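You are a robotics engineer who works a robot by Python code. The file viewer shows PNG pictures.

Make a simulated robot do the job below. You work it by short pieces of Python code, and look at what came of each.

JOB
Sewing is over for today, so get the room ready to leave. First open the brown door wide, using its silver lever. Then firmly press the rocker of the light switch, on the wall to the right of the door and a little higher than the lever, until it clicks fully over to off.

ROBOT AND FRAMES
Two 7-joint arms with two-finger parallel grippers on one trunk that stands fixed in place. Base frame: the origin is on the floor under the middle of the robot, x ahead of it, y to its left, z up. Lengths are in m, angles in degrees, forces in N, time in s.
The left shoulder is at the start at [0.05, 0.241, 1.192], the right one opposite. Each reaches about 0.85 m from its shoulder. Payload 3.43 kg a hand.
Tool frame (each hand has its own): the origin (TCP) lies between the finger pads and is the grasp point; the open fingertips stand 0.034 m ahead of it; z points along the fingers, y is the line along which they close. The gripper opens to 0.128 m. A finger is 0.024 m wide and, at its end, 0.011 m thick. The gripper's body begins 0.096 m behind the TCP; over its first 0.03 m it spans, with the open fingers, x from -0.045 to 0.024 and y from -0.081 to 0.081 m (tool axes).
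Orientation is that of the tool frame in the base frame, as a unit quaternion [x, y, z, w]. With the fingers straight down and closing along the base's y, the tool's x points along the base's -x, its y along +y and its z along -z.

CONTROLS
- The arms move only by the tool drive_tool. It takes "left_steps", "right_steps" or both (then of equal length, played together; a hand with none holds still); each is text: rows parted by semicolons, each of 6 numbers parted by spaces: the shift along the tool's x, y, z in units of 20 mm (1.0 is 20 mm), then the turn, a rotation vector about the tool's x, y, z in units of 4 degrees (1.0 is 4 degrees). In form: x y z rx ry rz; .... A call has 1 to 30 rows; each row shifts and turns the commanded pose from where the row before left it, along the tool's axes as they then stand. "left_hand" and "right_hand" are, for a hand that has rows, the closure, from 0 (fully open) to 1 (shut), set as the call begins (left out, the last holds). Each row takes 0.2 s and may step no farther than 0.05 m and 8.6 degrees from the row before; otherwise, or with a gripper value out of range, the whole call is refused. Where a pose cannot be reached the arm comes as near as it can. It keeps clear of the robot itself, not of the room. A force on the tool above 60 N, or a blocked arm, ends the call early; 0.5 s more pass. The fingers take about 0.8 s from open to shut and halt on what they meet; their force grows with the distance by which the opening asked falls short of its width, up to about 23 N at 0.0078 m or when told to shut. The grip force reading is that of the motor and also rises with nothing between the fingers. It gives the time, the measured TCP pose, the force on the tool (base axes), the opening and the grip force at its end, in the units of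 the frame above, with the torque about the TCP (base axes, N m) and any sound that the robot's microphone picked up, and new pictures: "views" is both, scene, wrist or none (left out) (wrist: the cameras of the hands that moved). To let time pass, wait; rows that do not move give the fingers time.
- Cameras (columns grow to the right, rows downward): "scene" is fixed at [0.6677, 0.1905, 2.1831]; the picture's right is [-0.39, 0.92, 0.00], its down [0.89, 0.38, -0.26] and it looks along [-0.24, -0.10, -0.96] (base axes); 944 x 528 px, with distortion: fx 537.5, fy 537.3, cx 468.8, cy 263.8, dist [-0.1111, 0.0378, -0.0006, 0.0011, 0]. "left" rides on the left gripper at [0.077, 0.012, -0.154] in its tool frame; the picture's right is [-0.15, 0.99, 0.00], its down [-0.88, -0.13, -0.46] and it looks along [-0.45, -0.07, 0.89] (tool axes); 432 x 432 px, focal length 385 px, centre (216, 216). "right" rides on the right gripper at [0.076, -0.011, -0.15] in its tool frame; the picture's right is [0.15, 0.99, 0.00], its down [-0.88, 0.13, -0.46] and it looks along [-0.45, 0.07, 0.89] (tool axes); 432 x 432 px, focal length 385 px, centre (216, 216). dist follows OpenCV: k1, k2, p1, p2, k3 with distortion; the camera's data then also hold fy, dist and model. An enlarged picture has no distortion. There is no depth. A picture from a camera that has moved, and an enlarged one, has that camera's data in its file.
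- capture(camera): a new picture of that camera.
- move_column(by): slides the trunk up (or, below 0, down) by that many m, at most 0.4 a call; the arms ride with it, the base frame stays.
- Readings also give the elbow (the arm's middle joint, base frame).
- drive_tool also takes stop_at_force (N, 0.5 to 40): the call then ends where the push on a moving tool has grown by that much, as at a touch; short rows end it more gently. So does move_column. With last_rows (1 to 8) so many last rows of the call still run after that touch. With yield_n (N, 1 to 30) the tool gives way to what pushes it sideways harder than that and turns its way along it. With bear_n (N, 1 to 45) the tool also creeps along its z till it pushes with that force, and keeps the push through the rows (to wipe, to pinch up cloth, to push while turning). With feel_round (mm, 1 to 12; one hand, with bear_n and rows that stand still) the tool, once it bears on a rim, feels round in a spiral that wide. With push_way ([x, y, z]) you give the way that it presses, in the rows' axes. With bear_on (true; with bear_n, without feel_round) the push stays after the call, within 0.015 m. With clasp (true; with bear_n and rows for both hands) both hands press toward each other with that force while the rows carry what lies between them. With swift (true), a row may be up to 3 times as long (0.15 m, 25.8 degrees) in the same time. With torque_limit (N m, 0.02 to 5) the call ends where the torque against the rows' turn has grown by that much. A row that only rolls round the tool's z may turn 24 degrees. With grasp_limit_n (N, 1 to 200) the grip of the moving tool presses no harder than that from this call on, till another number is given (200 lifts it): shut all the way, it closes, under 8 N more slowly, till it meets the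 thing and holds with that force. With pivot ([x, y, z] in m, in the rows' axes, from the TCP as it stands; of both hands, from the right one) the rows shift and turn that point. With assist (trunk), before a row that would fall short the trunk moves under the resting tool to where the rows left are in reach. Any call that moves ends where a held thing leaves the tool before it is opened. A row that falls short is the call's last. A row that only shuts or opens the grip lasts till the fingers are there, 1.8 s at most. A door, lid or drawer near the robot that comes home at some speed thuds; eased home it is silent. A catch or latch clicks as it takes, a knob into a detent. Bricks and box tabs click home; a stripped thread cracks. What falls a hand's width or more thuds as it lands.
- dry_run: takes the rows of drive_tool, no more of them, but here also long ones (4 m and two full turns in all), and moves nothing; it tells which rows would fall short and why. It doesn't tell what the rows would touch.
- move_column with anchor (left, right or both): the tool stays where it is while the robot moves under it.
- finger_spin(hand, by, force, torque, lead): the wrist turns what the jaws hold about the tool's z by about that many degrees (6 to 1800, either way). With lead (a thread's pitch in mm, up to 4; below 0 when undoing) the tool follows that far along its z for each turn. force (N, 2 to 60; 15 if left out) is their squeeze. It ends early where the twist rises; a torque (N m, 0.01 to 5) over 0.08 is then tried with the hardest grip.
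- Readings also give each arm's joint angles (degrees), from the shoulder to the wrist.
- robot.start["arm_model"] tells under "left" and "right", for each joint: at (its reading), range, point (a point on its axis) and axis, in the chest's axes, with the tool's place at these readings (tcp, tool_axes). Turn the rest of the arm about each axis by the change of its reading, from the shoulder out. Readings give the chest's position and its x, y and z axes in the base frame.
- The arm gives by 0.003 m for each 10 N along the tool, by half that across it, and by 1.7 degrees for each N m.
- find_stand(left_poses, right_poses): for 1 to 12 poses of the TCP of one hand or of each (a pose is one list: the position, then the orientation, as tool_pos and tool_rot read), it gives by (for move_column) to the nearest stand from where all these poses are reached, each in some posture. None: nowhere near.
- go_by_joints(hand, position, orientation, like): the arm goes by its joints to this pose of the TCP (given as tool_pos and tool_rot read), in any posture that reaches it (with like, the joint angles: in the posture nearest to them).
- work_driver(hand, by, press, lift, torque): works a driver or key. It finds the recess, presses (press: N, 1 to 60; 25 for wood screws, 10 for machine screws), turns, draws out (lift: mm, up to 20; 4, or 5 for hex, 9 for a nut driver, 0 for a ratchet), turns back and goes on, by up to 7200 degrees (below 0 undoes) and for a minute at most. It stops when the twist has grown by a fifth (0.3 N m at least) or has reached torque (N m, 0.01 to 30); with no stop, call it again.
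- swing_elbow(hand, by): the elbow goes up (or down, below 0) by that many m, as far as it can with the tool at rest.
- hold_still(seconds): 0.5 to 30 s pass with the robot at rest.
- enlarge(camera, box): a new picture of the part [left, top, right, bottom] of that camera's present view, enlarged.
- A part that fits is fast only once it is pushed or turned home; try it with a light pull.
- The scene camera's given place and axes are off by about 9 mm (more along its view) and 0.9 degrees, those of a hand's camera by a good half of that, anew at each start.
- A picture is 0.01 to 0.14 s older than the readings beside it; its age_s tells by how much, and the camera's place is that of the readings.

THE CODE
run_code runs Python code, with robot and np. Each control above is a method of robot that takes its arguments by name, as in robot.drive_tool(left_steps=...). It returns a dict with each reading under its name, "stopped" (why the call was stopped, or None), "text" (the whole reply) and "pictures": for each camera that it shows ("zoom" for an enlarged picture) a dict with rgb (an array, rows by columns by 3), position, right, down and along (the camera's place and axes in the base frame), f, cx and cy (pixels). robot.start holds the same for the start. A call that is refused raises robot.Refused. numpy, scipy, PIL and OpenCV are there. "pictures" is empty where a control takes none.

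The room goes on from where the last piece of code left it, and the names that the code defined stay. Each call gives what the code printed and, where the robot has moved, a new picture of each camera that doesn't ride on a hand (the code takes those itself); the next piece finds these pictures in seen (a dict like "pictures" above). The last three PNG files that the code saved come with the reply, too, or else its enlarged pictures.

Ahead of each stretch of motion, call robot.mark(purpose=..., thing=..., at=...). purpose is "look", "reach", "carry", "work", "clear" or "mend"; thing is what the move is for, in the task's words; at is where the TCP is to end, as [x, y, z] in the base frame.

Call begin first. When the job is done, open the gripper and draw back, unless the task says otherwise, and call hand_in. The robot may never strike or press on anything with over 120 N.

Request:
begin()

```text
The code runs in /workdir/runs/start0.
t: 0.0
left_tool_pos: [0.3462, 0.1363, 1.372]
left_tool_rot: [0.0, 1.0, -0.001, 0.0]
left_force: [0.1, -0.5, 0.2]
left_wrist_torque: [-0.02, 0.0, 0.0]
left_gripper_width: 0.1279
left_gripper_force: 0.0
left_joint angles: [158.5, 19.9, -114.7, 70.0, -30.9, 115.2, -130.7]
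left_elbow: [0.1682, 0.3265, 1.4666]
right_tool_pos: [0.3358, -0.1606, 1.3789]
right_tool_rot: [0.0, 1.0, 0.0, 0.0]
right_force: [0.3, 0.4, 0.3]
right_wrist_torque: [0.02, 0.03, -0.03]
right_gripper_width: 0.1278
right_gripper_force: 0.0
right_joint angles: [163.9, 21.6, -121.7, 71.8, -27.8, 115.2, -135.3]
right_elbow: [0.1446, -0.3416, 1.4736]
trunk travel left (down, up): [-0.363, 0.038]
chest position: [-0.0007, 0.0003, 1.1931]
chest axes: [[1.0, -0.0002, 0.0], [0.0002, 1.0, 0.0], [0.0, 0.0, 1.0]]
at 0 s; pictures: scene
```

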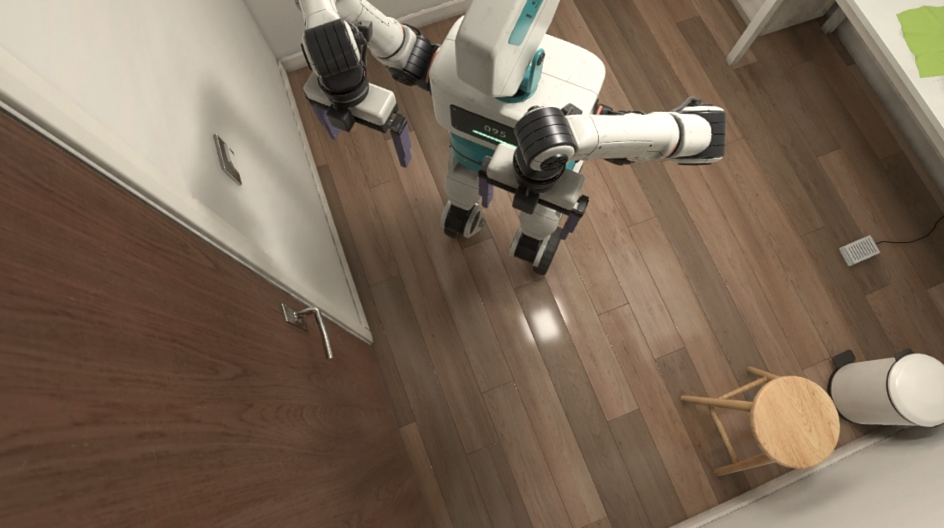

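```python
from PIL import Image
import json
print(robot.start.keys())
print(robot.start["arm_model"])
for k,v in robot.start["pictures"].items():
    print(k,{a:(b if a!='rgb' else b.shape) for a,b in v.items()})
r=robot.enlarge(camera="scene",box=[260,280,360,380]); z1=r["pictures"]["zoom"]; print({a:(b if a!='rgb' else b.shape) for a,b in z1.items()})
Image.fromarray(z1['rgb']).save('z1.png')
r=robot.enlarge(camera="scene",box=[180,110,280,210]); z2=r["pictures"]["zoom"]
Image.fromarray(z2['rgb']).save('z2.png')
a=robot.capture(camera="left")["pictures"]["left"];b=robot.capture(camera="right")["pictures"]["right"]
Image.fromarray(np.hstack([a['rgb'],b['rgb']])).save('w.png')
print({k:v for k,v in b.items() if k!='rgb'})
```

```text
dict_keys(['stopped', 'text', 't', 'left_tool_pos', 'left_tool_rot', 'left_force', 'left_wrist_torque', 'left_gripper_width', 'left_gripper_force', 'left_joint angles', 'left_elbow', 'right_tool_pos', 'right_tool_rot', 'right_force', 'right_wrist_torque', 'right_gripper_width', 'right_gripper_force', 'right_joint angles', 'right_elbow', 'trunk travel left (down, up)', 'chest position', 'chest axes', 'pictures', 'arm_model'])
{'left': {'at': [158.53, 19.91, -114.73, 69.98, -30.86, 115.16, -130.71], 'range': [[-66.0, 170.0], [-23.0, 147.0], [-147.0, 147.0], [2.0, 144.0], [-164.0, 164.0], [-115.0, 115.0], [-172.0, 172.0]], 'point': [[0.05, 0.1767, 0.0], [0.05, 0.2411, 0.0], [0.082, 0.2728, 0.0814], [0.1667, 0.3296, 0.2739], [0.2264, 0.2761, 0.3304], [0.3468, 0.1362, 0.4173], [0.3468, 0.1361, 0.3623]], 'axis': [[0.0, -1.0, 0.0], [-0.9306, 0.0, 0.366], [-0.3441, -0.3406, -0.875], [0.7931, 0.3934, -0.465], [-0.59, 0.6857, -0.4262], [0.7584, 0.6518, -0.0013], [0.0002, 0.0017, 1.0]], 'slides': [False, False, False, False, False, False, False], 'tcp':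 [0.3467, 0.1358, 0.1813], 'tool_axes': [[-1.0, 0.0006, 0.0002], [0.0006, 1.0, -0.0017], [-0.0002, -0.0017, -1.0]]}, 'right': {'at': [163.86, 21.62, -121.74, 71.82, -27.84, 115.16, -135.3], 'range': [[-66.0, 170.0], [-23.0, 147.0], [-147.0, 147.0], [2.0, 144.0], [-164.0, 164.0], [-115.0, 115.0], [-172.0, 172.0]], 'point': [[0.05, -0.1768, 0.0], [0.05, -0.2412, 0.0], [0.074, -0.2754, 0.083], [0.142, -0.3396, 0.2799], [0.205, -0.2904, 0.3368], [0.3363, -0.1606, 0.4236], [0.3363, -0.1606, 0.3686]], 'axis': [[0.0, -1.0, 0.0], [0.9606, 0.0, -0.2781], [0.2585, -0.3684, 0.893], [-0.763, 0.489, 0.4227], [0.6435, 0.6362, 0.4256], [-0.7031, 0.7111, 0.0001], [0.0003, 0.0004, -1.0]], 'slides': [False, False, False, False, False, False, False], 'tcp': [0.3363, -0.1605, 0.1876], 'tool_axes': [[-1.0, 0.0004, -0.0003], [0.0004, 1.0, 0.0004], [0.0003, 0.0004, -1.0]]}}
scene {'position': array([0.6677, 0.1905, 2.1831]), 'right': array([-0.392,  0.92 ,  0.   ]), 'down': array([ 0.8875,  0.3781, -0.2635]), 'along': array([-0.2424, -0.1033, -0.9647]), 'f': 537.5, 'cx': 468.8, 'cy': 263.8, 'fy': 537.3, 'dist': array([-0.1111,  0.0378, -0.0006,  0.0011,  0.    ]), 'model': 'radial', 'age_s': 0.079, 'rgb': (528, 944, 3)}
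right {'position': array([ 0.2593, -0.1717,  1.5294]), 'right': array([-0.1445,  0.9895,  0.0013]), 'down': array([0.8798, 0.1279, 0.4579]), 'along': array([ 0.4529,  0.0673, -0.889 ]), 'f': 384.7, 'cx': 216.0, 'cy': 216.0, 'age_s': 0.037, 'rgb': (432, 432, 3)}
left {'position': array([0.2703, 0.1484, 1.5282]), 'right': array([ 0.1468,  0.9892, -0.0024]), 'down': array([ 0.8807, -0.1296,  0.4556]), 'along': array([ 0.4504, -0.069 , -0.8902]), 'f': 384.7, 'cx': 216.0, 'cy': 216.0, 'age_s': 0.022, 'rgb': (432, 432, 3)}
{'position': array([0.6677, 0.1905, 2.1831]), 'right': array([-0.392,  0.92 ,  0.   ]), 'down': array([ 0.8875,  0.3781, -0.2635]), 'along': array([-0.2424, -0.1033, -0.9647]), 'f': 2738.3, 'cx': 1294.9, 'cy': -83.3, 'age_s': 0.079, 'rgb': (523, 944, 3)}
{'position': array([ 0.2593, -0.1717,  1.5294]), 'right': array([-0.1445,  0.9895,  0.0013]), 'down': array([0.8798, 0.1279, 0.4579]), 'along': array([ 0.4529,  0.0673, -0.889 ]), 'f': 384.7, 'cx': 216.0, 'cy': 216.0, 'age_s': 0.037}
at 0 s; pictures: z1.png, z2.png, w.png
```

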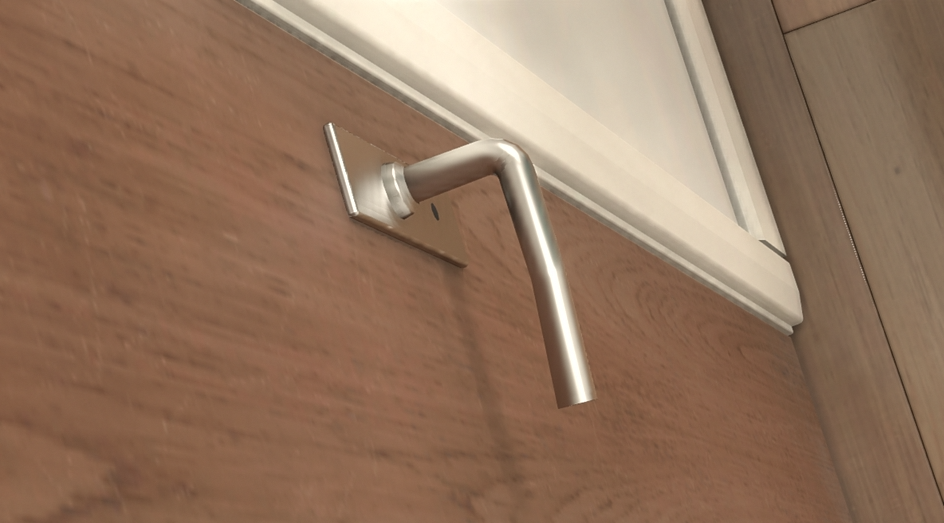

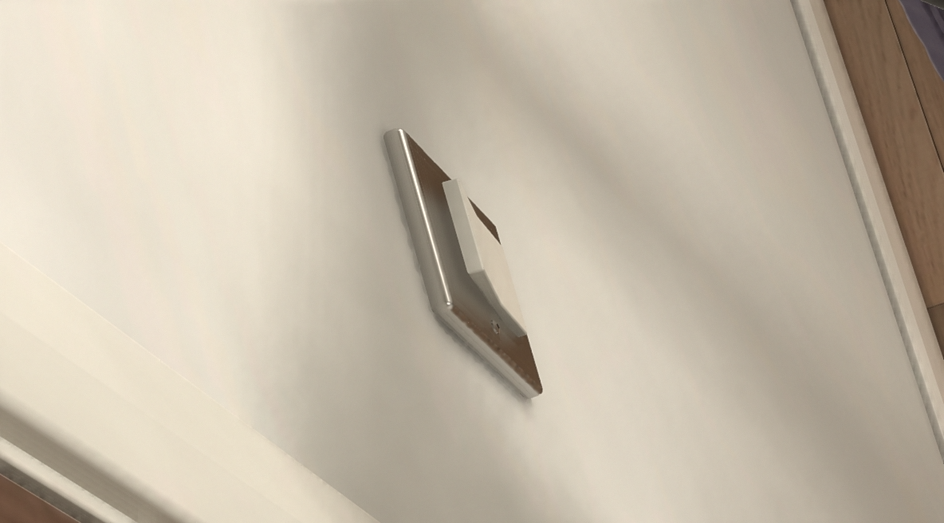

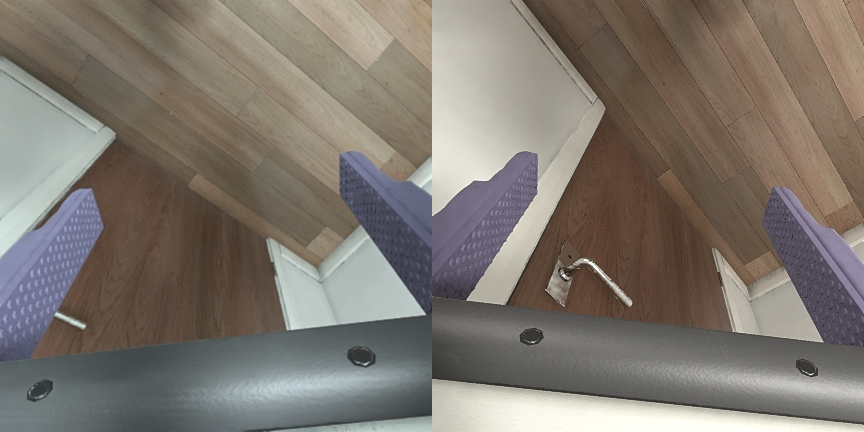

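```python
import cv2
from scipy.spatial.transform import Rotation as Rot
np.set_printoptions(precision=4,suppress=True)
def ray(p,u,v):
    if 'dist' in p and p['dist'] is not None:
        K=np.array([[p['f'],0,p['cx']],[0,p.get('fy',p['f']),p['cy']],[0,0,1]])
        x,y=cv2.undistortPoints(np.array([[[u,v]]],float),K,np.array(p['dist']))[0,0]
    else:
        x=(u-p['cx'])/p['f'];y=(v-p['cy'])/p['f']
    d=x*np.array(p['right'])+y*np.array(p['down'])+np.array(p['along'])
    return np.array(p['position']),d/np.linalg.norm(d)
def onz(p,u,v,z=0):
    o,d=ray(p,u,v);return o+d*(z-o[2])/d[2]
def onplane(p,u,v,P,n):
    o,d=ray(p,u,v);return o+d*np.dot(P-o,n)/np.dot(d,n)
def tri(*obs):
    A=np.zeros((3,3));b=np.zeros(3);rs=[]
    for p,u,v in obs:
        o,d=ray(p,u,v);M=np.eye(3)-np.outer(d,d);A+=M;b+=M@o;rs.append((o,M))
    X=np.linalg.solve(A,b)
    return X,[round(float(np.linalg.norm(M@(X-o))),4) for o,M in rs]
def proj(p,X):
    d=np.array(X)-p['position'];x=d@p['right']/(d@p['along']);y=d@p['down']/(d@p['along'])
    if 'dist' in p and p['dist'] is not None:
        k1,k2,p1,p2,k3=p['dist'];r2=x*x+y*y;s=1+k1*r2+k2*r2*r2
        x,y=x*s+2*p1*x*y+p2*(r2+2*x*x),y*s+p1*(r2+2*y*y)+2*p2*x*y
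    return np.array([p['f']*x+p['cx'],p.get('fy',p['f'])*y+p['cy']])
def zoom(cam,box,name):
    z=robot.enlarge(camera=cam,box=box)["pictures"]["zoom"];Image.fromarray(z['rgb']).save(name);return z
S0=robot.start['pictures']['scene'];L0=a;R0=b
zr1=zoom('right',[100,220,220,340],'a.png')
zr2=zoom('right',[250,220,370,340],'b.png')
zl2=zoom('left',[240,220,360,340],'c.png')
for uv in [(372,343),(287,70),(440,528)]: print(onz(S0,*uv))
print(onz(R0,173,108),onz(R0,318,290),onz(L0,116,137),onz(L0,319,267))
```

```text
[ 0.5816 -0.275   0.    ]
[-0.4269 -1.2275  0.    ]
[1.1209 0.2639 0.    ]
[ 0.593  -0.2907  0.    ] [1.3746 0.5051 0.    ] [ 0.63   -0.3172  0.    ] [1.3863 0.4772 0.    ]
at 0 s; pictures: a.png, b.png, c.png
```

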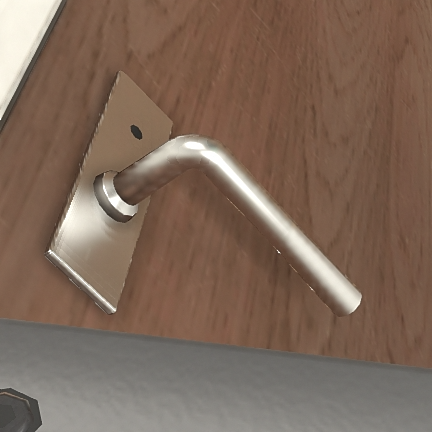

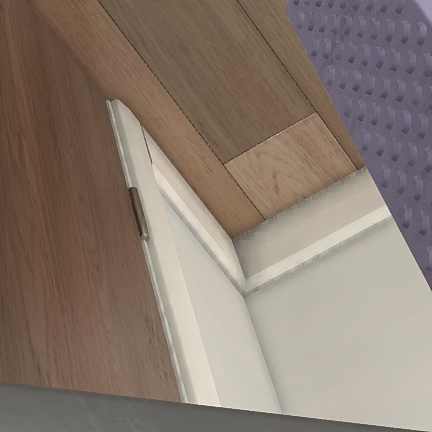

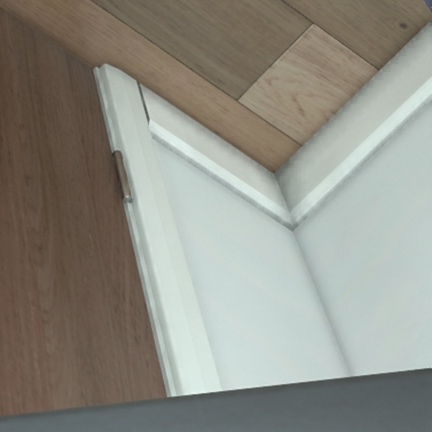

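```python
for n,o in dict(tip=[(z1,577,403),(zr1,350,305)],tip3=[(z1,577,403),(zr1,350,305),(L0,85,326)],elb=[(z1,513,153),(zr1,192,148)],rose=[(z1,403,187),(zr1,120,196)],key=[(z1,435,211),(zr1,136,132)],
  p1=[(z1,330,123),(zr1,49,250)],p2=[(z1,357,214),(zr1,115,311)],p3=[(z1,466,266),(zr1,172,121)],hinge=[(zr2,139,212),(zl2,122,177)]).items():
    print(n,*tri(*o))
print(onz(zr2,108,101),onz(zl2,95,68),onz(zr2,232,238),onz(zl2,275,173),onz(z1,792,335))
zr3=zoom('right',[130,70,250,190],'a.png')
zl3=zoom('left',[80,90,200,210],'b.png')
z3=zoom('scene',[330,300,530,470],'c.png')
```

```text
tip [ 0.6905 -0.135   1.0159] [0.0056, 0.0056]
tip3 [ 0.6889 -0.1353  1.0297] [0.0092, 0.0074, 0.0084]
elb [ 0.6069 -0.211   1.0216] [0.0093, 0.0093]
rose [ 0.6374 -0.2436  1.0236] [0.006, 0.006]
key [ 0.6401 -0.246   0.9683] [0.0063, 0.0063]
p1 [ 0.6268 -0.2627  1.0791] [0.0055, 0.0055]
p2 [ 0.6558 -0.2351  1.0776] [0.0054, 0.0054]
p3 [ 0.6562 -0.2338  0.9312] [0.006, 0.006]
hinge [1.1143 0.2367 0.3302] [0.0131, 0.0131]
[1.1622 0.2644 0.    ] [1.1943 0.2419 0.    ] [1.3538 0.4813 0.    ] [ 1.3906  0.4646 -0.    ] [ 0.592  -0.2755  0.    ]
at 0 s; pictures: a.png, b.png, c.png
```

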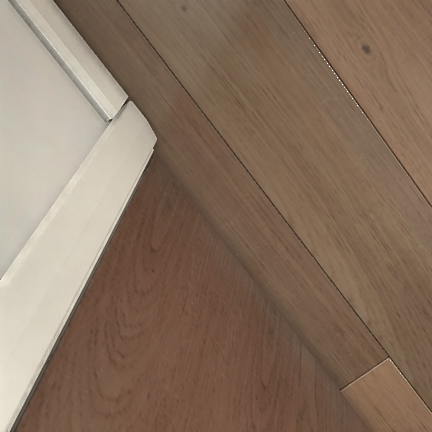

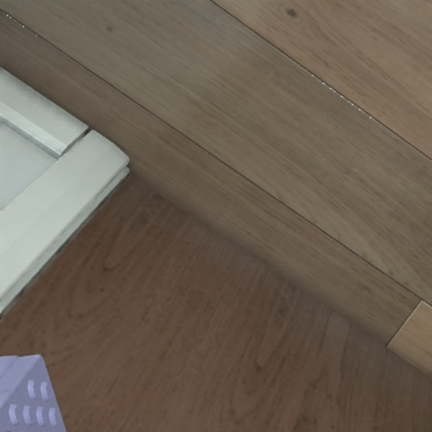

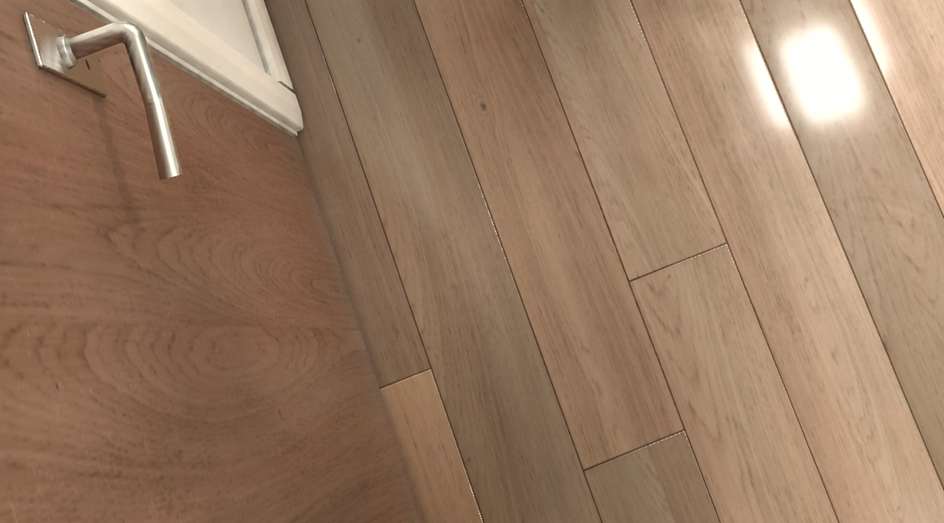

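```python
zr4=zoom('right',[240,70,380,210],'a.png')
zl4=zoom('left',[180,60,320,200],'b.png')
z4=zoom('scene',[290,60,610,260],'c.png')
for uv in [(585,470),(684,430),(630,281),(726,243)]:
    X=onz(z3,*uv);print(X,proj(zr4,X),proj(zl4,X))
for h in ['left','right']:
    P=np.array(robot.start[h+'_tool_pos']);R=Rot.from_quat(robot.start[h+'_tool_rot'])
    for s in (-1,1): print(h,s,proj(z4,P+R.apply([0,s*0.069,0.034])),proj(L0 if h=='left' else R0,P+R.apply([0,s*0.064,0.034])))
```

```text
[0.8305 0.2506 0.    ] [166.2108 346.8902] [249.3717 321.6323]
[0.7356 0.3491 0.    ] [253.5943 292.2433] [317.4622 243.0007]
[0.5903 0.2127 0.    ] [181.4517 172.2128] [201.4953 146.8487]
[0.4949 0.3112 0.    ] [275.8246 108.9173] [272.9078  56.1381]
left -1 [541.4369 367.758 ] [ 98.4621 197.7825]
left 1 [736.2301 445.2167] [336.9089 164.8724]
right -1 [146.7528 191.8994] [ 90.5213 168.7892]
right 1 [329.8249 264.2454] [334.9995 201.7003]
at 0 s; pictures: a.png, b.png, c.png
```

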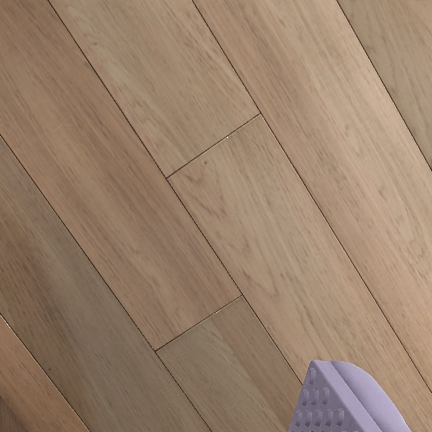

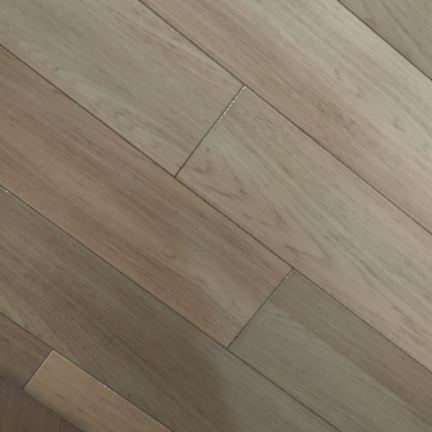

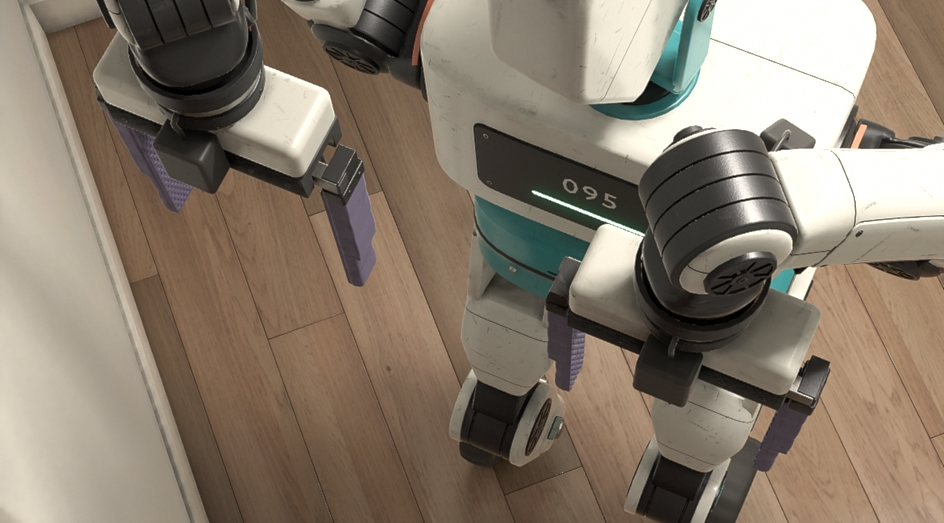

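```python
from scipy.optimize import least_squares
def corr(p,c):
    q=dict(p);R=Rot.from_rotvec(c[:3])
    for k in('right','down','along'):q[k]=R.apply(p[k])
    q['position']=np.array(p['position'])+c[3:6];return q
pts={ # name:(floor?,[(cam,pic,u,v)])
'F1':(1,[('s',z3,431,369),('r',zr3,388,357),('l',zl3,421,300)]),
'F2':(1,[('s',z3,483,106),('r',zr3,365,48),('l',zl3,291,14)]),
'F4':(1,[('s',z3,585,470),('r',zr4,156,350),('l',zl4,227,348)]),
'F5':(1,[('s',z3,684,430),('r',zr4,242,295),('l',zl4,294,269)]),
'F6':(1,[('s',z3,630,281),('r',zr4,167,178),('l',zl4,175,176)]),
'F7':(1,[('s',z3,726,243),('r',zr4,260,114),('l',zl4,245,85)]),
'C':(1,[('r',zr2,232,238),('l',zl2,275,173)]),
'F8':(1,[('r',zr2,314,113),('l',zl2,311,24)]),
'F9':(1,[('r',zr2,224,163),('l',zl2,240,100)]),
'AH':(1,[('r',zr2,108,101),('l',zl2,95,68)]),
'AL':(1,[('s',z1,792,335),('r',zr3,154,150),('l',zl3,129,171)]),
'tip':(0,[('s',z1,577,403),('r',zr1,350,305),('l',L0,85,326)]),
'key':(0,[('s',z1,435,211),('r',zr1,136,132)]),
'p1':(0,[('s',z1,330,123),('r',zr1,49,250)]),
'p2':(0,[('s',z1,357,214),('r',zr1,115,311)]),
'p3':(0,[('s',z1,466,266),('r',zr1,172,121)]),
'hinge':(0,[('r',zr2,139,212),('l',zl2,122,177)]),
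}
known=[]
for h,s,uv in [('right',-1,(177,206)),('right',1,(360,281)),('left',-1,(567,386)),('left',1,(766,466))]:
    P=np.array(robot.start[h+'_tool_pos']);R=Rot.from_quat(robot.start[h+'_tool_rot'])
    known.append(('s',z4,uv,P+R.apply([0,s*0.069,0.034])))
names=list(pts);ci={'s':0,'r':6,'l':12}
x0=np.r_[np.zeros(18),np.concatenate([tri(*[o[1:] for o in pts[n][1]])[0] for n in names])]
def res(x):
    r=[]
    for c,i in ci.items():
        k=1 if c=='s' else .55
        r+=list(x[i:i+3]/np.radians(.6*k))+list(x[i+3:i+6]/(.006*k))
    for j,n in enumerate(names):
        X=x[18+3*j:21+3*j]
        if pts[n][0]:r.append(X[2]/.002)
        for c,p,u,v in pts[n][1]:
            r+=list((proj(corr(p,x[ci[c]:ci[c]+6]),X)-[u,v])/p['f']/.0012)
    for c,p,uv,X in known:
        r+=list((proj(corr(p,x[ci[c]:ci[c]+6]),X)-uv)/p['f']/.003)
    return np.array(r)
sol=least_squares(res,x0);x=sol.x;print(sol.cost)
CC={c:x[i:i+6] for c,i in ci.items()}
for c in CC:print(c,np.degrees(CC[c][:3]),CC[c][3:])
PT={n:x[18+3*j:21+3*j] for j,n in enumerate(names)}
for n in PT:print(n,PT[n])
cs=lambda p:corr(p,CC['s']);cr=lambda p:corr(p,CC['r']);cl=lambda p:corr(p,CC['l'])
print('elb',tri((cs(z1),513,153),(cr(zr1),192,148)))
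print('rose',tri((cs(z1),403,187),(cr(zr1),120,196)))
for uv in [(372,343),(287,70),(690,520),(830,455),(683,398),(716,472),(750,369)]: print(onz(cs(S0),*uv))
d=PT['AH']-PT['AL'];print(np.degrees(np.arctan2(d[1],d[0])),np.linalg.norm(d))
d=PT['F5']-PT['F6'];print(np.degrees(np.arctan2(d[1],d[0])),np.linalg.norm(d))
d=PT['F9']-PT['F1'];print(np.degrees(np.arctan2(d[1],d[0])),np.linalg.norm(d))
```

```text
23.071492971630526
s [-0.7444 -0.415   0.894 ] [-0.0097 -0.0037  0.003 ]
r [-0.4255 -0.0616 -0.1798] [-0.0055 -0.0048  0.0049]
l [ 0.3595  0.8432 -0.1395] [-0.0017 -0.0049 -0.0013]
F1 [ 0.8039 -0.0147 -0.0001]
F2 [ 0.466  -0.0968  0.0002]
F4 [ 0.836   0.2203 -0.0001]
F5 [ 0.7399  0.3181 -0.0001]
F6 [0.597  0.1791 0.0001]
F7 [0.5002 0.2771 0.    ]
C [ 1.3545  0.4629 -0.0001]
F8 [1.1399 0.5156 0.    ]
F9 [ 1.2356  0.4216 -0.0002]
AH [1.1614 0.2447 0.0002]
AL [ 0.6046 -0.3099  0.0003]
tip [ 0.6937 -0.1492  1.0147]
key [ 0.6442 -0.2636  0.9653]
p1 [ 0.6307 -0.2793  1.0772]
p2 [ 0.6595 -0.251   1.0768]
p3 [ 0.6603 -0.2513  0.9279]
hinge [1.154  0.2436 0.2525]
elb (array([ 0.6097, -0.2273,  1.0204]), [0.0029, 0.0029])
rose (array([ 0.6413, -0.2605,  1.0215]), [0.0001, 0.0001])
[ 0.5949 -0.3101  0.    ]
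[-0.4051 -1.2857  0.    ]
[0.7206 1.1097 0.    ]
[0.2729 1.5622 0.    ]
[0.293  0.9288 0.    ]
[0.5123 1.146  0.    ]
[0.0738 1.1508 0.    ]
44.884623508955414 0.7858664130198407
44.212388603824785 0.19937685445326422
45.303384489915 0.6138103129235795
at 0 s; pictures: none, as the robot has not moved
```

```python
wa=np.radians(44.7);U=np.array([np.cos(wa),np.sin(wa),0]);N=np.array([-np.sin(wa),np.cos(wa),0]);Z=np.array([0,0,1.])
room=lambda X:np.array([X@U,X@N,X[2]])
base=lambda u,n,z:u*U+n*N+z*Z
for n in PT:print(n,room(PT[n]))
print('skirt',room(onz(cr(zr3),128,97)),room(onz(cl(zl3),88,127)),'arch',room(onz(cr(zr3),157,140)),room(onz(cr(zr3),132,100)))
for uv,nn in [((403,130),-.628),((451,305),-.628),((542,392),-.628),((497,228),-.628),((444,182),-.628),((456,180),-.621),((482,269),-.621),((526,335),-.626)]:
    print(uv,room(onplane(cs(z2),*uv,nn*N,N)))
AM=robot.start['arm_model']
def fk(h,q,chest=np.array([-0.0007,0.0003,1.1931])):
    m=AM[h];R=np.eye(3);t=np.zeros(3);P=[]
    for i in range(7):
        p=np.array(m['point'][i]);ax=np.array(m['axis'][i]);ax=ax/np.linalg.norm(ax)
        P.append(R@p+t+chest)
        Ri=Rot.from_rotvec(ax*np.radians(q[i]-m['at'][i])).as_matrix()
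        t=t+R@(p-Ri@p);R=R@Ri
    return R@np.array(m['tcp'])+t+chest,R@np.array(m['tool_axes']).T,np.array(P)
for q in ([0,0,0,2,0,0,0],[0,0,0,90,0,0,0],[0,0,0,90,0,45,0]):
    p,R,P=fk('left',q);print(q,p,R.T.round(2).tolist(),P[3],P[5])
    p,R,P=fk('right',q);print(q,p,R.T.round(2).tolist(),P[3],P[5])
z5=zoom('scene',[200,125,260,195],'a.png')
```

```text
F1 [ 0.561  -0.5759 -0.0001]
F2 [ 0.2631 -0.3966  0.0002]
F4 [ 0.7492 -0.4315 -0.0001]
F5 [ 0.7497 -0.2943 -0.0001]
F6 [ 0.5503 -0.2926  0.0001]
F7 [ 0.5505 -0.1549  0.    ]
C [ 1.2884 -0.6238 -0.0001]
F8 [ 1.1729 -0.4353  0.    ]
F9 [ 1.1748 -0.5695 -0.0002]
AH [ 0.9976 -0.643   0.0002]
AL [ 0.2118 -0.6455  0.0003]
tip [ 0.3881 -0.594   1.0147]
key [ 0.2725 -0.6405  0.9653]
p1 [ 0.2519 -0.6422  1.0772]
p2 [ 0.2922 -0.6422  1.0768]
p3 [ 0.2926 -0.6431  0.9279]
hinge [ 0.9916 -0.6385  0.2525]
skirt [ 0.1529 -0.6308  0.    ] [ 0.1494 -0.6311  0.    ] arch [ 0.2066 -0.6346  0.    ] [ 0.1578 -0.6293  0.    ]
(403, 130) [-0.0701 -0.628   1.2612]
(451, 305) [ 0.0097 -0.628   1.2618]
(542, 392) [ 0.0104 -0.628   1.1819]
(497, 228) [-0.0701 -0.628   1.1797]
(444, 182) [-0.0639 -0.628   1.2302]
(456, 180) [-0.0579 -0.621   1.2377]
(482, 269) [-0.0171 -0.621   1.2366]
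(526, 335) [-0.0129 -0.626   1.1884]
[0, 0, 0, 2, 0, 0, 0] [0.0679 0.2414 0.3468] [[-1.0, -0.0, -0.03], [-0.0, 1.0, 0.0], [0.03, 0.0, -1.0]] [0.0693 0.2414 0.8831] [0.0598 0.2414 0.5826]
[0, 0, 0, 2, 0, 0, 0] [ 0.068  -0.2407  0.3467] [[-1.0, 0.0, -0.03], [-0.0, 1.0, 0.0], [0.03, 0.0, -1.0]] [ 0.0693 -0.2408  0.8831] [ 0.0598 -0.2408  0.5825]
[0, 0, 0, 90, 0, 0, 0] [0.6053 0.2413 0.863 ] [[0.0, -0.0, -1.0], [0.0, 1.0, -0.0], [1.0, -0.0, 0.0]] [0.0693 0.2414 0.8831] [0.3693 0.2414 0.8631]
[0, 0, 0, 90, 0, 0, 0] [ 0.6054 -0.2408  0.8631] [[-0.0, 0.0, -1.0], [0.0, 1.0, 0.0], [1.0, -0.0, -0.0]] [ 0.0693 -0.2408  0.8831] [ 0.3694 -0.2408  0.8631]
[0, 0, 0, 90, 0, 45, 0] [0.5363 0.2414 1.0299] [[0.71, -0.0, -0.71], [0.0, 1.0, -0.0], [0.71, -0.0, 0.71]] [0.0693 0.2414 0.8831] [0.3693 0.2414 0.8631]
[0, 0, 0, 90, 0, 45, 0] [ 0.5363 -0.2408  1.03  ] [[0.71, 0.0, -0.71], [0.0, 1.0, 0.0], [0.71, -0.0, 0.71]] [ 0.0693 -0.2408  0.8831] [ 0.3694 -0.2408  0.8631]
at 0 s; pictures: a.png
```

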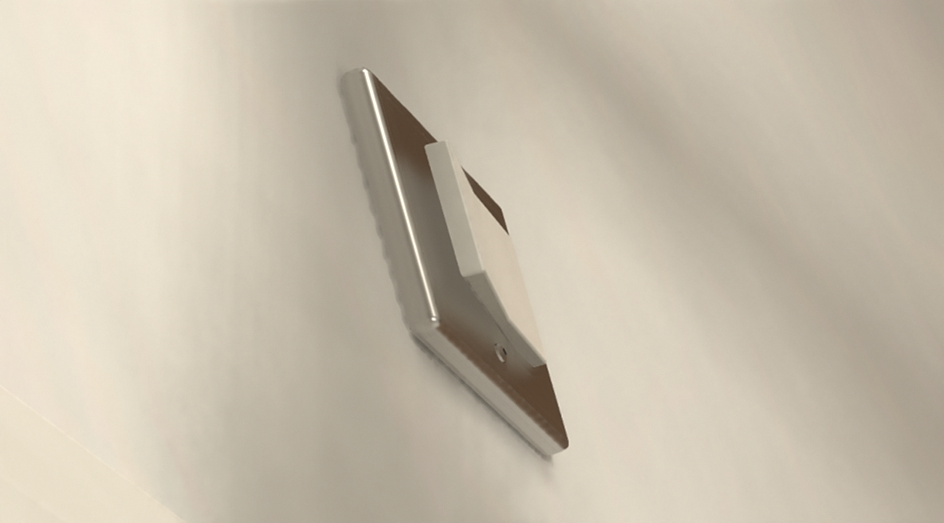

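```python
H=base(0.993,-0.639,0)
SP=base(0.2725,-0.592,1.019)   # lever axis at bar's plane
def Rz(d):return Rot.from_euler('z',d,degrees=True).as_matrix()
def door(p,R,th):return H+Rz(-th)@(p-H),Rz(-th)@R
def lever(p,R,ph):
    M=Rot.from_rotvec(N*np.radians(ph)).as_matrix();return SP+M@(p-SP),M@R
def grip(al,du=0.07,back=0):
    z=-N*np.cos(np.radians(al))+U*np.sin(np.radians(al));y=Z;R=np.c_[np.cross(y,z),y,z]
    return SP+du*U-back*z,R
print(room(lever(*grip(30),30)[0]))
def ik(h,p,R,q0,w=1e-4,chest=np.array([-0.0007,0.0003,1.1931])):
    lo,hi=np.array(AM[h]['range']).T
    def f(q):
        a,B,_=fk(h,q,chest);return np.r_[a-p,0.3*Rot.from_matrix(B@R.T).as_rotvec(),w*np.radians(q-q0)*10]
    s=least_squares(f,np.clip(q0,lo+.5,hi-.5),bounds=(lo,hi));return s.x,np.linalg.norm(s.fun[:6])
def sols(h,p,R,n=30,**k):
    lo,hi=np.array(AM[h]['range']).T;rg=np.random.default_rng(0);out=[]
    for i in range(n):
        q,e=ik(h,p,R,rg.uniform(lo,hi),w=1e-5,**k)
        if e<.002:out.append(q)
    out.sort(key=lambda q:(q[5]>0,fk(h,q)[2][3][2]))
    for q in out:print(q.round(0),fk(h,q,**k)[2][3].round(2))
    return out
for th in (0,55):
    print(th);sols('left',*door(*grip(35),th))
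```

```text
[ 0.3331 -0.592   0.984 ]
0
[ 44. -23. -53.  53. -61. -46. -10.] [0.25 0.11 1.  ]
[ 44. -23. -53.  53. -60. -46. -10.] [0.25 0.11 1.  ]
[ 44. -23. -53.  53. -60. -46. -10.] [0.25 0.11 1.  ]
[ 44. -23. -53.  53. -60. -46. -10.] [0.25 0.11 1.  ]
[ 44. -23. -53.  53. -60. -46. -10.] [0.25 0.11 1.  ]
[ 60. -17. -81.  53. -36. -58.   5.] [0.3  0.13 1.05]
[  74.  -17. -105.   53.  -15.  -64.   19.] [0.33 0.13 1.11]
[  85.  -22. -125.   53.    3.  -66.   32.] [0.33 0.11 1.16]
[  86.  -23. -127.   53.    5.  -66.   33.] [0.33 0.11 1.16]
[  64.  -16.  -87.   53.  150.   60. -172.] [0.31 0.14 1.06]
[  64.  -16.  -87.   53.  150.   60. -172.] [0.31 0.14 1.06]
[  64.  -16.  -87.   53.  150.   60. -172.] [0.31 0.14 1.06]
[  73.  -17. -104.   53.  164.   64. -162.] [0.33 0.13 1.11]
55
[  37.   29.   39.   54.   90. -112. -170.] [0.22 0.4  0.99]
[  39.   27.   43.   54.   84. -115. -170.] [0.23 0.39 0.99]
[  33.   35.   27.   54.  103. -105. -171.] [0.2  0.42 0.99]
[  31.   38.   21.   54.  110. -102. -172.] [0.19 0.44 1.  ]
[ 33.  61. -29.  54. 157. -84. 172.] [0.15 0.51 1.07]
[  86.   66. -127.   54. -152.  -85.  148.] [0.19 0.52 1.17]
[ 36.  30.  37.  54. -88. 111.  10.] [0.22 0.41 0.99]
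[ 39.  27.  43.  54. -96. 115.  10.] [0.23 0.39 0.99]
[ 39.  27.  43.  54. -96. 115.  10.] [0.23 0.39 0.99]
[ 30.  40.  17.  54. -66. 100.   7.] [0.18 0.45 1.  ]
[ 41.  65. -47.  54. -11.  83. -14.] [0.15 0.52 1.09]
[ 48.  67. -61.  54.  -4.  82. -17.] [0.16 0.52 1.11]
[ 48.  67. -61.  54.  -4.  82. -17.] [0.16 0.52 1.11]
[  81.   68. -116.   54.   23.   84.  -30.] [0.18 0.52 1.16]
at 0 s; pictures: none, as the robot has not moved
```

```python
state=dict(robot.start)
def pose(h):return np.array(state[h+'_tool_pos']),Rot.from_quat(state[h+'_tool_rot']).as_matrix()
def rows(start,ps):
    p,R=start;out=[]
    for p2,R2 in ps:
        out.append(np.r_[R.T@(p2-p)/.02,np.degrees(Rot.from_matrix(R.T@R2).as_rotvec())/4]);p,R=p2,R2
    return '; '.join(' '.join('%.4f'%v for v in r) for r in out)
def lerp(A,B,t):return A[0]+(B[0]-A[0])*t,A[1]@Rot.from_rotvec(Rot.from_matrix(A[1].T@B[1]).as_rotvec()*t).as_matrix()
for al in (20,30,40,50):
    ps=[grip(al,back=.12),grip(al),lever(*grip(al),40),door(*lever(*grip(al),40),4),door(*grip(al),8)]+[door(*grip(al),t) for t in range(15,76,5)]
    print(al,robot.dry_run(left_steps=rows(pose('left'),ps))['text'])
```

```text
20 left hand would fall short: row 1, 2, 3, 4, 5, 6, 7, 8, 9, 10, 11, 12, 13, 14, 15, 16, 17, 18 (row 1: the arm would meet the robot's body; short by 0.037 m and 10.0 degrees; no clear posture reaches the last pose from here; with assist the robot looks for a place from which the rows are in reach)
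30 left hand would fall short: row 1, 2, 3, 5, 6, 7, 8, 9, 10, 11, 12, 13, 14, 15, 16, 17, 18 (row 1: the arm would meet the robot's body; short by 0.158 m and 41.0 degrees; no clear posture reaches the last pose from here; with assist the robot looks for a place from which the rows are in reach)
40 left hand would fall short: row 1, 2, 3, 4, 5, 6, 7, 8, 9, 10, 11, 12, 13, 14, 15, 16, 17, 18 (row 1: the arm would meet the other arm; short by 0.307 m and 75.0 degrees; no clear posture reaches the last pose from here; with assist the robot looks for a place from which the rows are in reach)
50 left hand would fall short: row 1, 2, 3, 4, 5, 6, 7, 8, 9, 10, 11, 12, 13, 14, 15, 16, 17, 18 (row 1: the arm would meet the other arm; short by 0.351 m and 79.0 degrees; no clear posture reaches the last pose from here; with assist the robot looks for a place from which the rows are in reach)
at 0 s; pictures: scene
```

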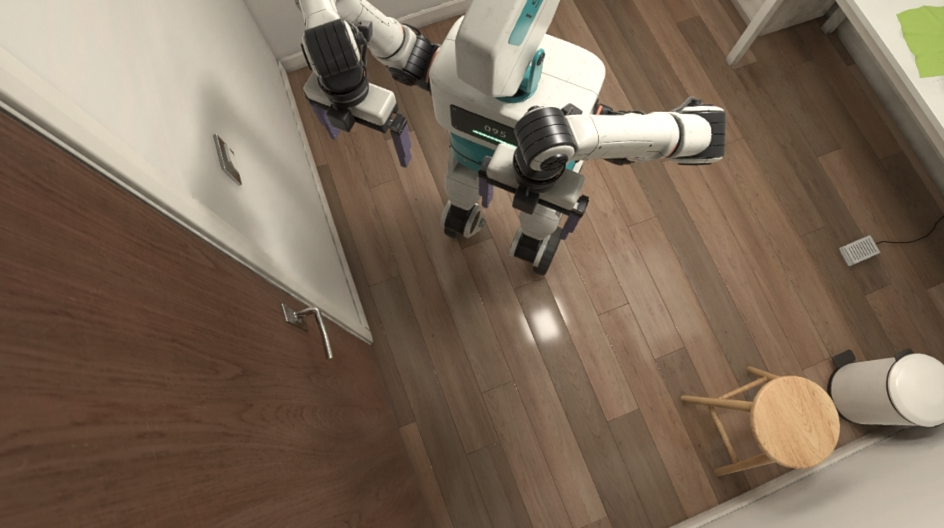

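```python
def pq(P):return [float(v) for v in np.r_[P[0],Rot.from_matrix(P[1]).as_quat()]]
for al in (0,10,20,30,40):
    print(al,robot.find_stand(left_poses=[pq(grip(al,back=.07)),pq(grip(al)),pq(lever(*grip(al),40))])['text'])
flip=np.diag([-1.,-1,1])
for al in (0,10,20,30):
  for fl in (0,1):
    F=flip if fl else np.eye(3)
    g=lambda **k:(grip(al,**k)[0],grip(al,**k)[1]@F)
    ps=[door(*g(back=.02),20),g(back=.07),g(),lever(*g(),40),door(*lever(*g(),40),4),door(*g(),8)]+[door(*g(),t) for t in range(15,66,5)]
    print(al,fl,robot.dry_run(left_steps=rows(pose('left'),ps))['text'])
```

```text
0 by: -0.2
10 by: -0.2
20 by: -0.1
30 by: -0.1
40 by: None
0 0 left hand would fall short: row 1, 2, 3, 4, 5, 6, 7, 8, 9, 10, 11, 12, 13, 14, 15, 16, 17 (row 1: joint 5, 7 at its end (1 is at the shoulder); short by 0.106 m and 41.0 degrees; no clear posture reaches the last pose from here; with assist the robot looks for a place from which the rows are in reach)
0 1 left hand would fall short: row 14, 15, 16, 17 (row 14: joint 6, 7 at its end (1 is at the shoulder); short by 0.051 m and 4.0 degrees; no clear posture reaches the last pose from here; with assist the robot looks for a place from which the rows are in reach)
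10 0 left hand would fall short: row 1, 2, 3, 4, 5, 6, 7, 8, 9, 10, 11, 12, 13, 14, 15, 16, 17 (row 1: joint 5 at its end (1 is at the shoulder); short by 0.112 m and 42.0 degrees; no clear posture reaches the last pose from here; with assist the robot looks for a place from which the rows are in reach)
10 1 left hand would fall short: row 15, 16, 17 (row 15: joint 6 at its end (1 is at the shoulder); short by 0.036 m and 3.0 degrees; no clear posture reaches the last pose from here; with assist the robot looks for a place from which the rows are in reach)
20 0 left hand would fall short: row 1, 2, 3, 4, 5, 6, 7, 8, 9, 10, 11, 12, 13, 14, 15, 16, 17 (row 1: joint 5 at its end (1 is at the shoulder); short by 0.11 m and 40.0 degrees; no clear posture reaches the last pose from here; with assist the robot looks for a place from which the rows are in reach)
20 1 left hand would fall short: row 2, 3, 4, 5, 6, 15, 16, 17 (row 2: the arm would meet the robot's body; short by 0.099 m and 10.0 degrees; no clear posture reaches the last pose from here; with assist the robot looks for a place from which the rows are in reach)
30 0 left hand would fall short: row 1, 2, 3, 4, 6, 7, 8, 9, 10, 11, 12, 13, 14, 15, 16, 17 (row 1: joint 3, 5 at its end (1 is at the shoulder); short by 0.09 m and 31.0 degrees; no clear posture reaches the last pose from here; with assist the robot looks for a place from which the rows are in reach)
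30 1 left hand would fall short: row 2, 3, 4, 5, 6, 7, 16, 17 (row 2: the arm would meet the robot's body; short by 0.165 m and 17.0 degrees; no clear posture reaches the last pose from here; with assist the robot looks for a place from which the rows are in reach)
at 0 s; pictures: scene
```

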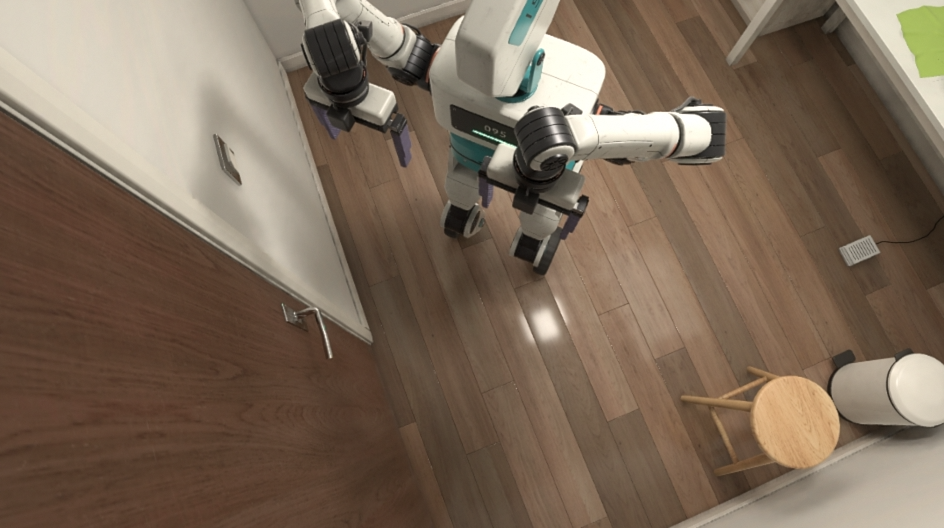

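```python
def ori(head,pitch=0):
    z=np.array([np.cos(np.radians(head)),np.sin(np.radians(head)),0]);y=-Z;R=np.c_[np.cross(y,z),y,z]
    return R@Rot.from_euler('x',-pitch,degrees=True).as_matrix()
H0=np.degrees(wa)-90
def dpt(r,off,th,z=None):  # point r from hinge along door, off from hinge plane (room side +)
    return H+Rz(-th)@(-r*U+off*N)+Z*(SP[2] if z is None else z)
RS=(H-SP)@U;OI=(SP-H)@N;OO=-0.008-0.04-0.055
print(RS,OI)
for al0,thm,hm in [(10,65,-42),(10,66,-40),(5,66,-40),(12,67,-38)]:
    rg=RS-.06;h0=H0+al0
    G=(dpt(rg,OI,0),ori(h0));pre=(G[0]-.08*G[1][:,2],G[1])
    ps=[pre,G,lever(*G,40),door(*lever(*G,40),4),door(*G,7)]
    ps+=[(dpt(rg,OI,t),ori(np.interp(t,[7,thm],[h0-7,hm]))) for t in (15,25,35,45,55,60,thm)]
    ps+=[(dpt(.84,OI+.03,thm),ori(hm+10)),(dpt(.84,OO,thm),ori(-15)),(dpt(.69,OO,thm),ori(-3))]
    ps+=[(dpt(.69,OO,t),ori(-3)) for t in (75,82,90)]
    print(al0,thm,hm,robot.dry_run(left_steps=rows(pose('left'),ps))['text'])
```

```text
0.7204999999999999 0.047000000000000035
10 65 -42 every row is in reach
10 66 -40 every row is in reach
5 66 -40 every row is in reach
12 67 -38 every row is in reach
at 0 s; pictures: scene
```

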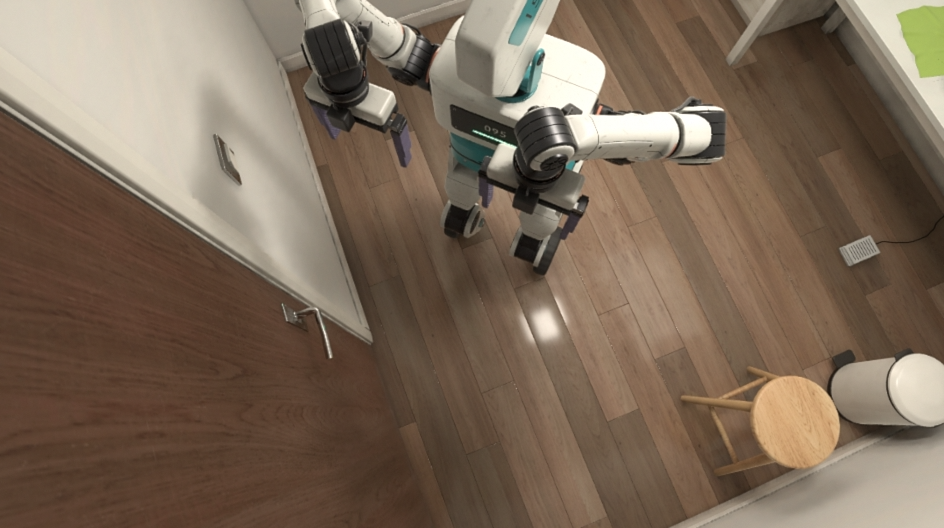

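```python
def timed(f,vp=0.04,vr=7.0,ramp=3,nmin=3):
    # f(s), s in 0..1 -> eased rows within the step limits
    ss=np.linspace(0,1,401);P=[f(s) for s in ss]
    c=np.r_[0,np.cumsum([max(np.linalg.norm(b[0]-a[0])/vp,np.degrees(Rot.from_matrix(a[1].T@b[1]).magnitude())/vr,1e-9) for a,b in zip(P,P[1:])])]
    n=nmin
    while True:
        w=np.array([min(1,(i+1)/(ramp+1),(n-i)/(ramp+1)) for i in range(n)])
        if w.sum()>=c[-1]:break
        n+=1
    return [f(s) for s in np.interp(np.cumsum(w)/w.sum()*c[-1],c,ss)]
def drive(**k):
    r=robot.drive_tool(**k);state.update({a:b for a,b in r.items()});print(r['text']);return r
rg=RS-.06;h0=H0+10
G=(dpt(rg,OI,0),ori(h0));pre=(G[0]-.08*G[1][:,2],G[1])
A=pose('left');ps=timed(lambda s:lerp(A,pre,s));print(len(ps))
st=rows(A,ps);t=robot.dry_run(left_steps=st)['text'];print(t)
if 'every row' in t:
    robot.mark(purpose='reach',thing='silver lever of the brown door',at=[float(v) for v in G[0]])
    r=drive(left_steps=st,left_hand=0.4,views='wrist')
    L1=r['pictures']['left'];Image.fromarray(L1['rgb']).resize((864,864),Image.LANCZOS).save('a.png')
    print(pre[0],proj(L1,G[0]),proj(L1,PT['tip']),proj(L1,PT['key']),proj(L1,PT['p2']),proj(L1,PT['p1']))
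```

```text
18
every row is in reach
t: 4.3
left_tool_pos: [0.587, -0.1424, 1.0182]
left_tool_rot: [-0.324, 0.629, -0.627, 0.326]
left_force: [-0.2, -0.1, 0.1]
left_wrist_torque: [0.02, 0.0, 0.02]
left_gripper_width: 0.0765
left_gripper_force: 0.1
left_joint angles: [95.4, -0.1, -129.6, 90.6, -20.5, -61.1, -133.6]
left_elbow: [0.3637, 0.2252, 1.2046]
right_tool_pos: [0.3359, -0.1606, 1.379]
right_tool_rot: [0.0, 1.0, 0.0, 0.0]
right_force: [-0.1, 0.1, 0.2]
right_wrist_torque: [-0.02, 0.01, -0.01]
right_gripper_width: 0.1278
right_gripper_force: 0.0
right_joint angles: [163.9, 21.7, -121.7, 72.0, -27.9, 115.1, -135.3]
right_elbow: [0.1446, -0.3416, 1.4736]
left joints allow a turn about the tool's z of: [50.0, -290.0]
trunk travel left (down, up): [-0.363, 0.038]
chest position: [-0.0007, 0.0002, 1.1936]
chest axes: [[1.0, 0.0, 0.0], [0.0, 1.0, 0.0001], [0.0, -0.0001, 1.0]]
[ 0.5875 -0.1407  1.019 ] [216.9422 157.3627] [233.8512 222.6632] [284.9615  24.6363] [122.6571  82.5894] [103.0006  18.1913]
at 4 s; pictures: scene, a.png
```

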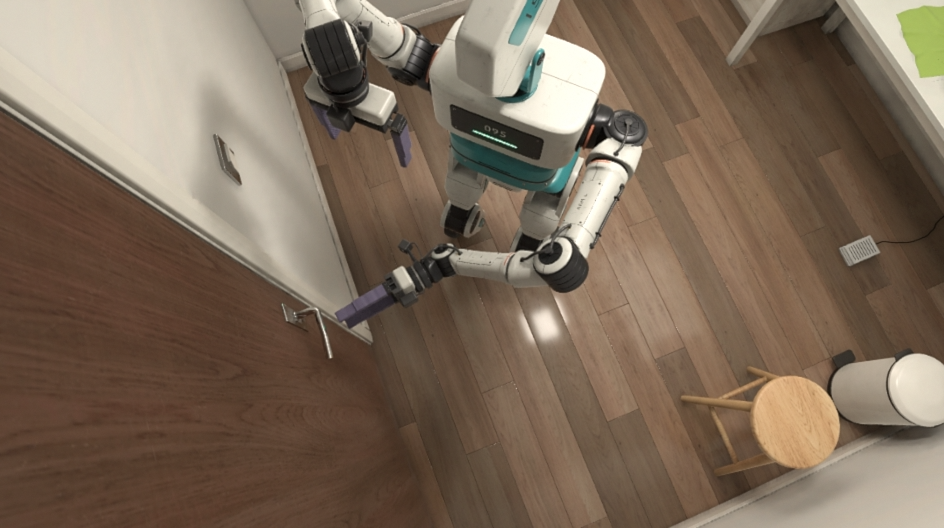

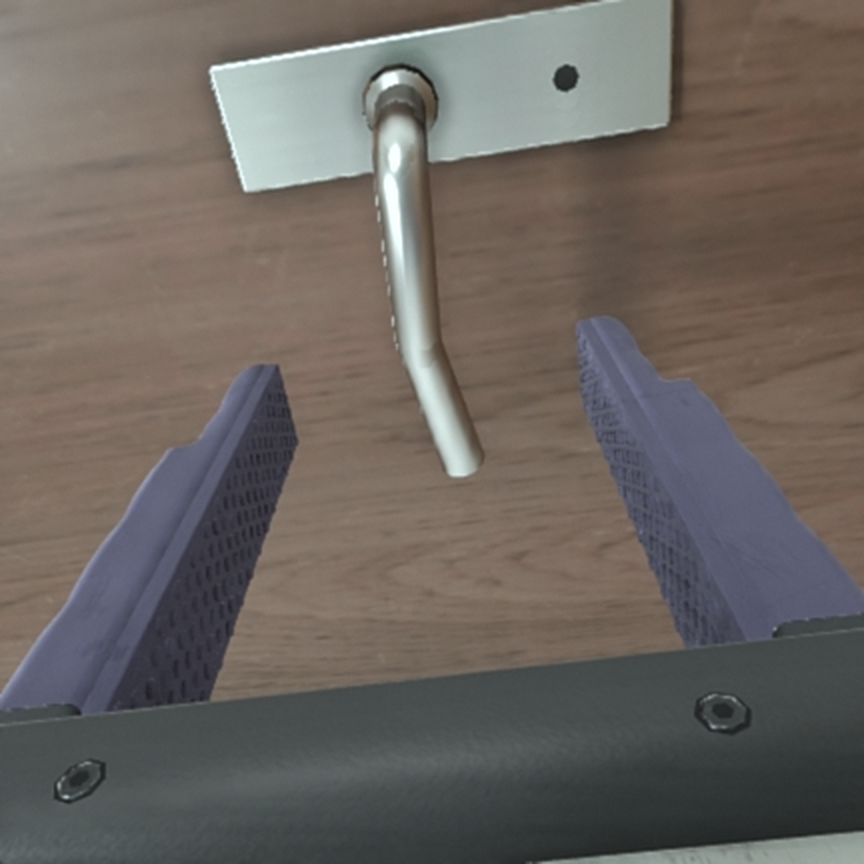

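```python
def toolcorr(h):
    R0_=Rot.from_quat(robot.start[h+'_tool_rot']).as_matrix();c=CC[h[0]];R=pose(h)[1]
    return np.r_[R@R0_.T@c[:3],R@R0_.T@c[3:]]
L1c=corr(L1,toolcorr('left'))
for n,uv in dict(p2=(122.5,95),p1=(105,34),key=(283,39),tip=(232,232),p3=(334,62.5)).items():print(n,proj(L1c,PT[n]),uv)
for n,o in dict(tip=[(cs(z1),577,403),(cr(zr1),350,305),(L1c,232,230)],kink=[(cs(z1),549,275),(L1c,211,176)],elb=[(cs(z1),517,165),(cr(zr1),200,153),(L1c,200,80)],rose=[(cs(z1),403,187),(cr(zr1),120,196),(L1c,200,52)],key=[(cs(z1),435,211),(cr(zr1),136,132),(L1c,283,39)]).items():
    X,e=tri(*o);print(n,room(X),e)
z6=zoom('scene',[270,270,410,380],'a.png')
p,R=pose('left')
for s in(-1,1):
  for xx in (-.012,.012): print(proj(cs(z6),p+R@[xx,s*.0383,.034]),proj(cs(z6),p+R@[xx,s*.049,.034]),2*proj(L1c,p+R@[xx,s*.0383,.034]))
```

```text
p2 [128.8307  91.1859] (122.5, 95)
p1 [109.938   27.6023] (105, 34)
key [291.0096  33.4426] (283, 39)
tip [240.1031 230.5091] (232, 232)
p3 [347.4421  55.7362] (334, 62.5)
tip [ 0.3863 -0.5928  1.0196] [0.0011, 0.0011, 0.001]
kink [ 0.334  -0.586   1.0281] [0.0011, 0.0011]
elb [ 0.2778 -0.5891  1.0232] [0.0039, 0.0028, 0.0017]
rose [ 0.2728 -0.6354  1.0235] [0.0005, 0.001, 0.0007]
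key [ 0.2731 -0.6388  0.9698] [0.0008, 0.0023, 0.0017]
[470.4973 260.7573] [464.4996 257.1429] [321.0766 440.6613]
[446.7656 216.0799] [440.582  212.0773] [301.4735 358.8654]
[510.4544 284.8368] [515.6518 287.9689] [602.9621 401.9357]
[487.9752 242.7553] [493.3373 246.2263] [598.1465 316.0969]
at 4 s; pictures: a.png
```

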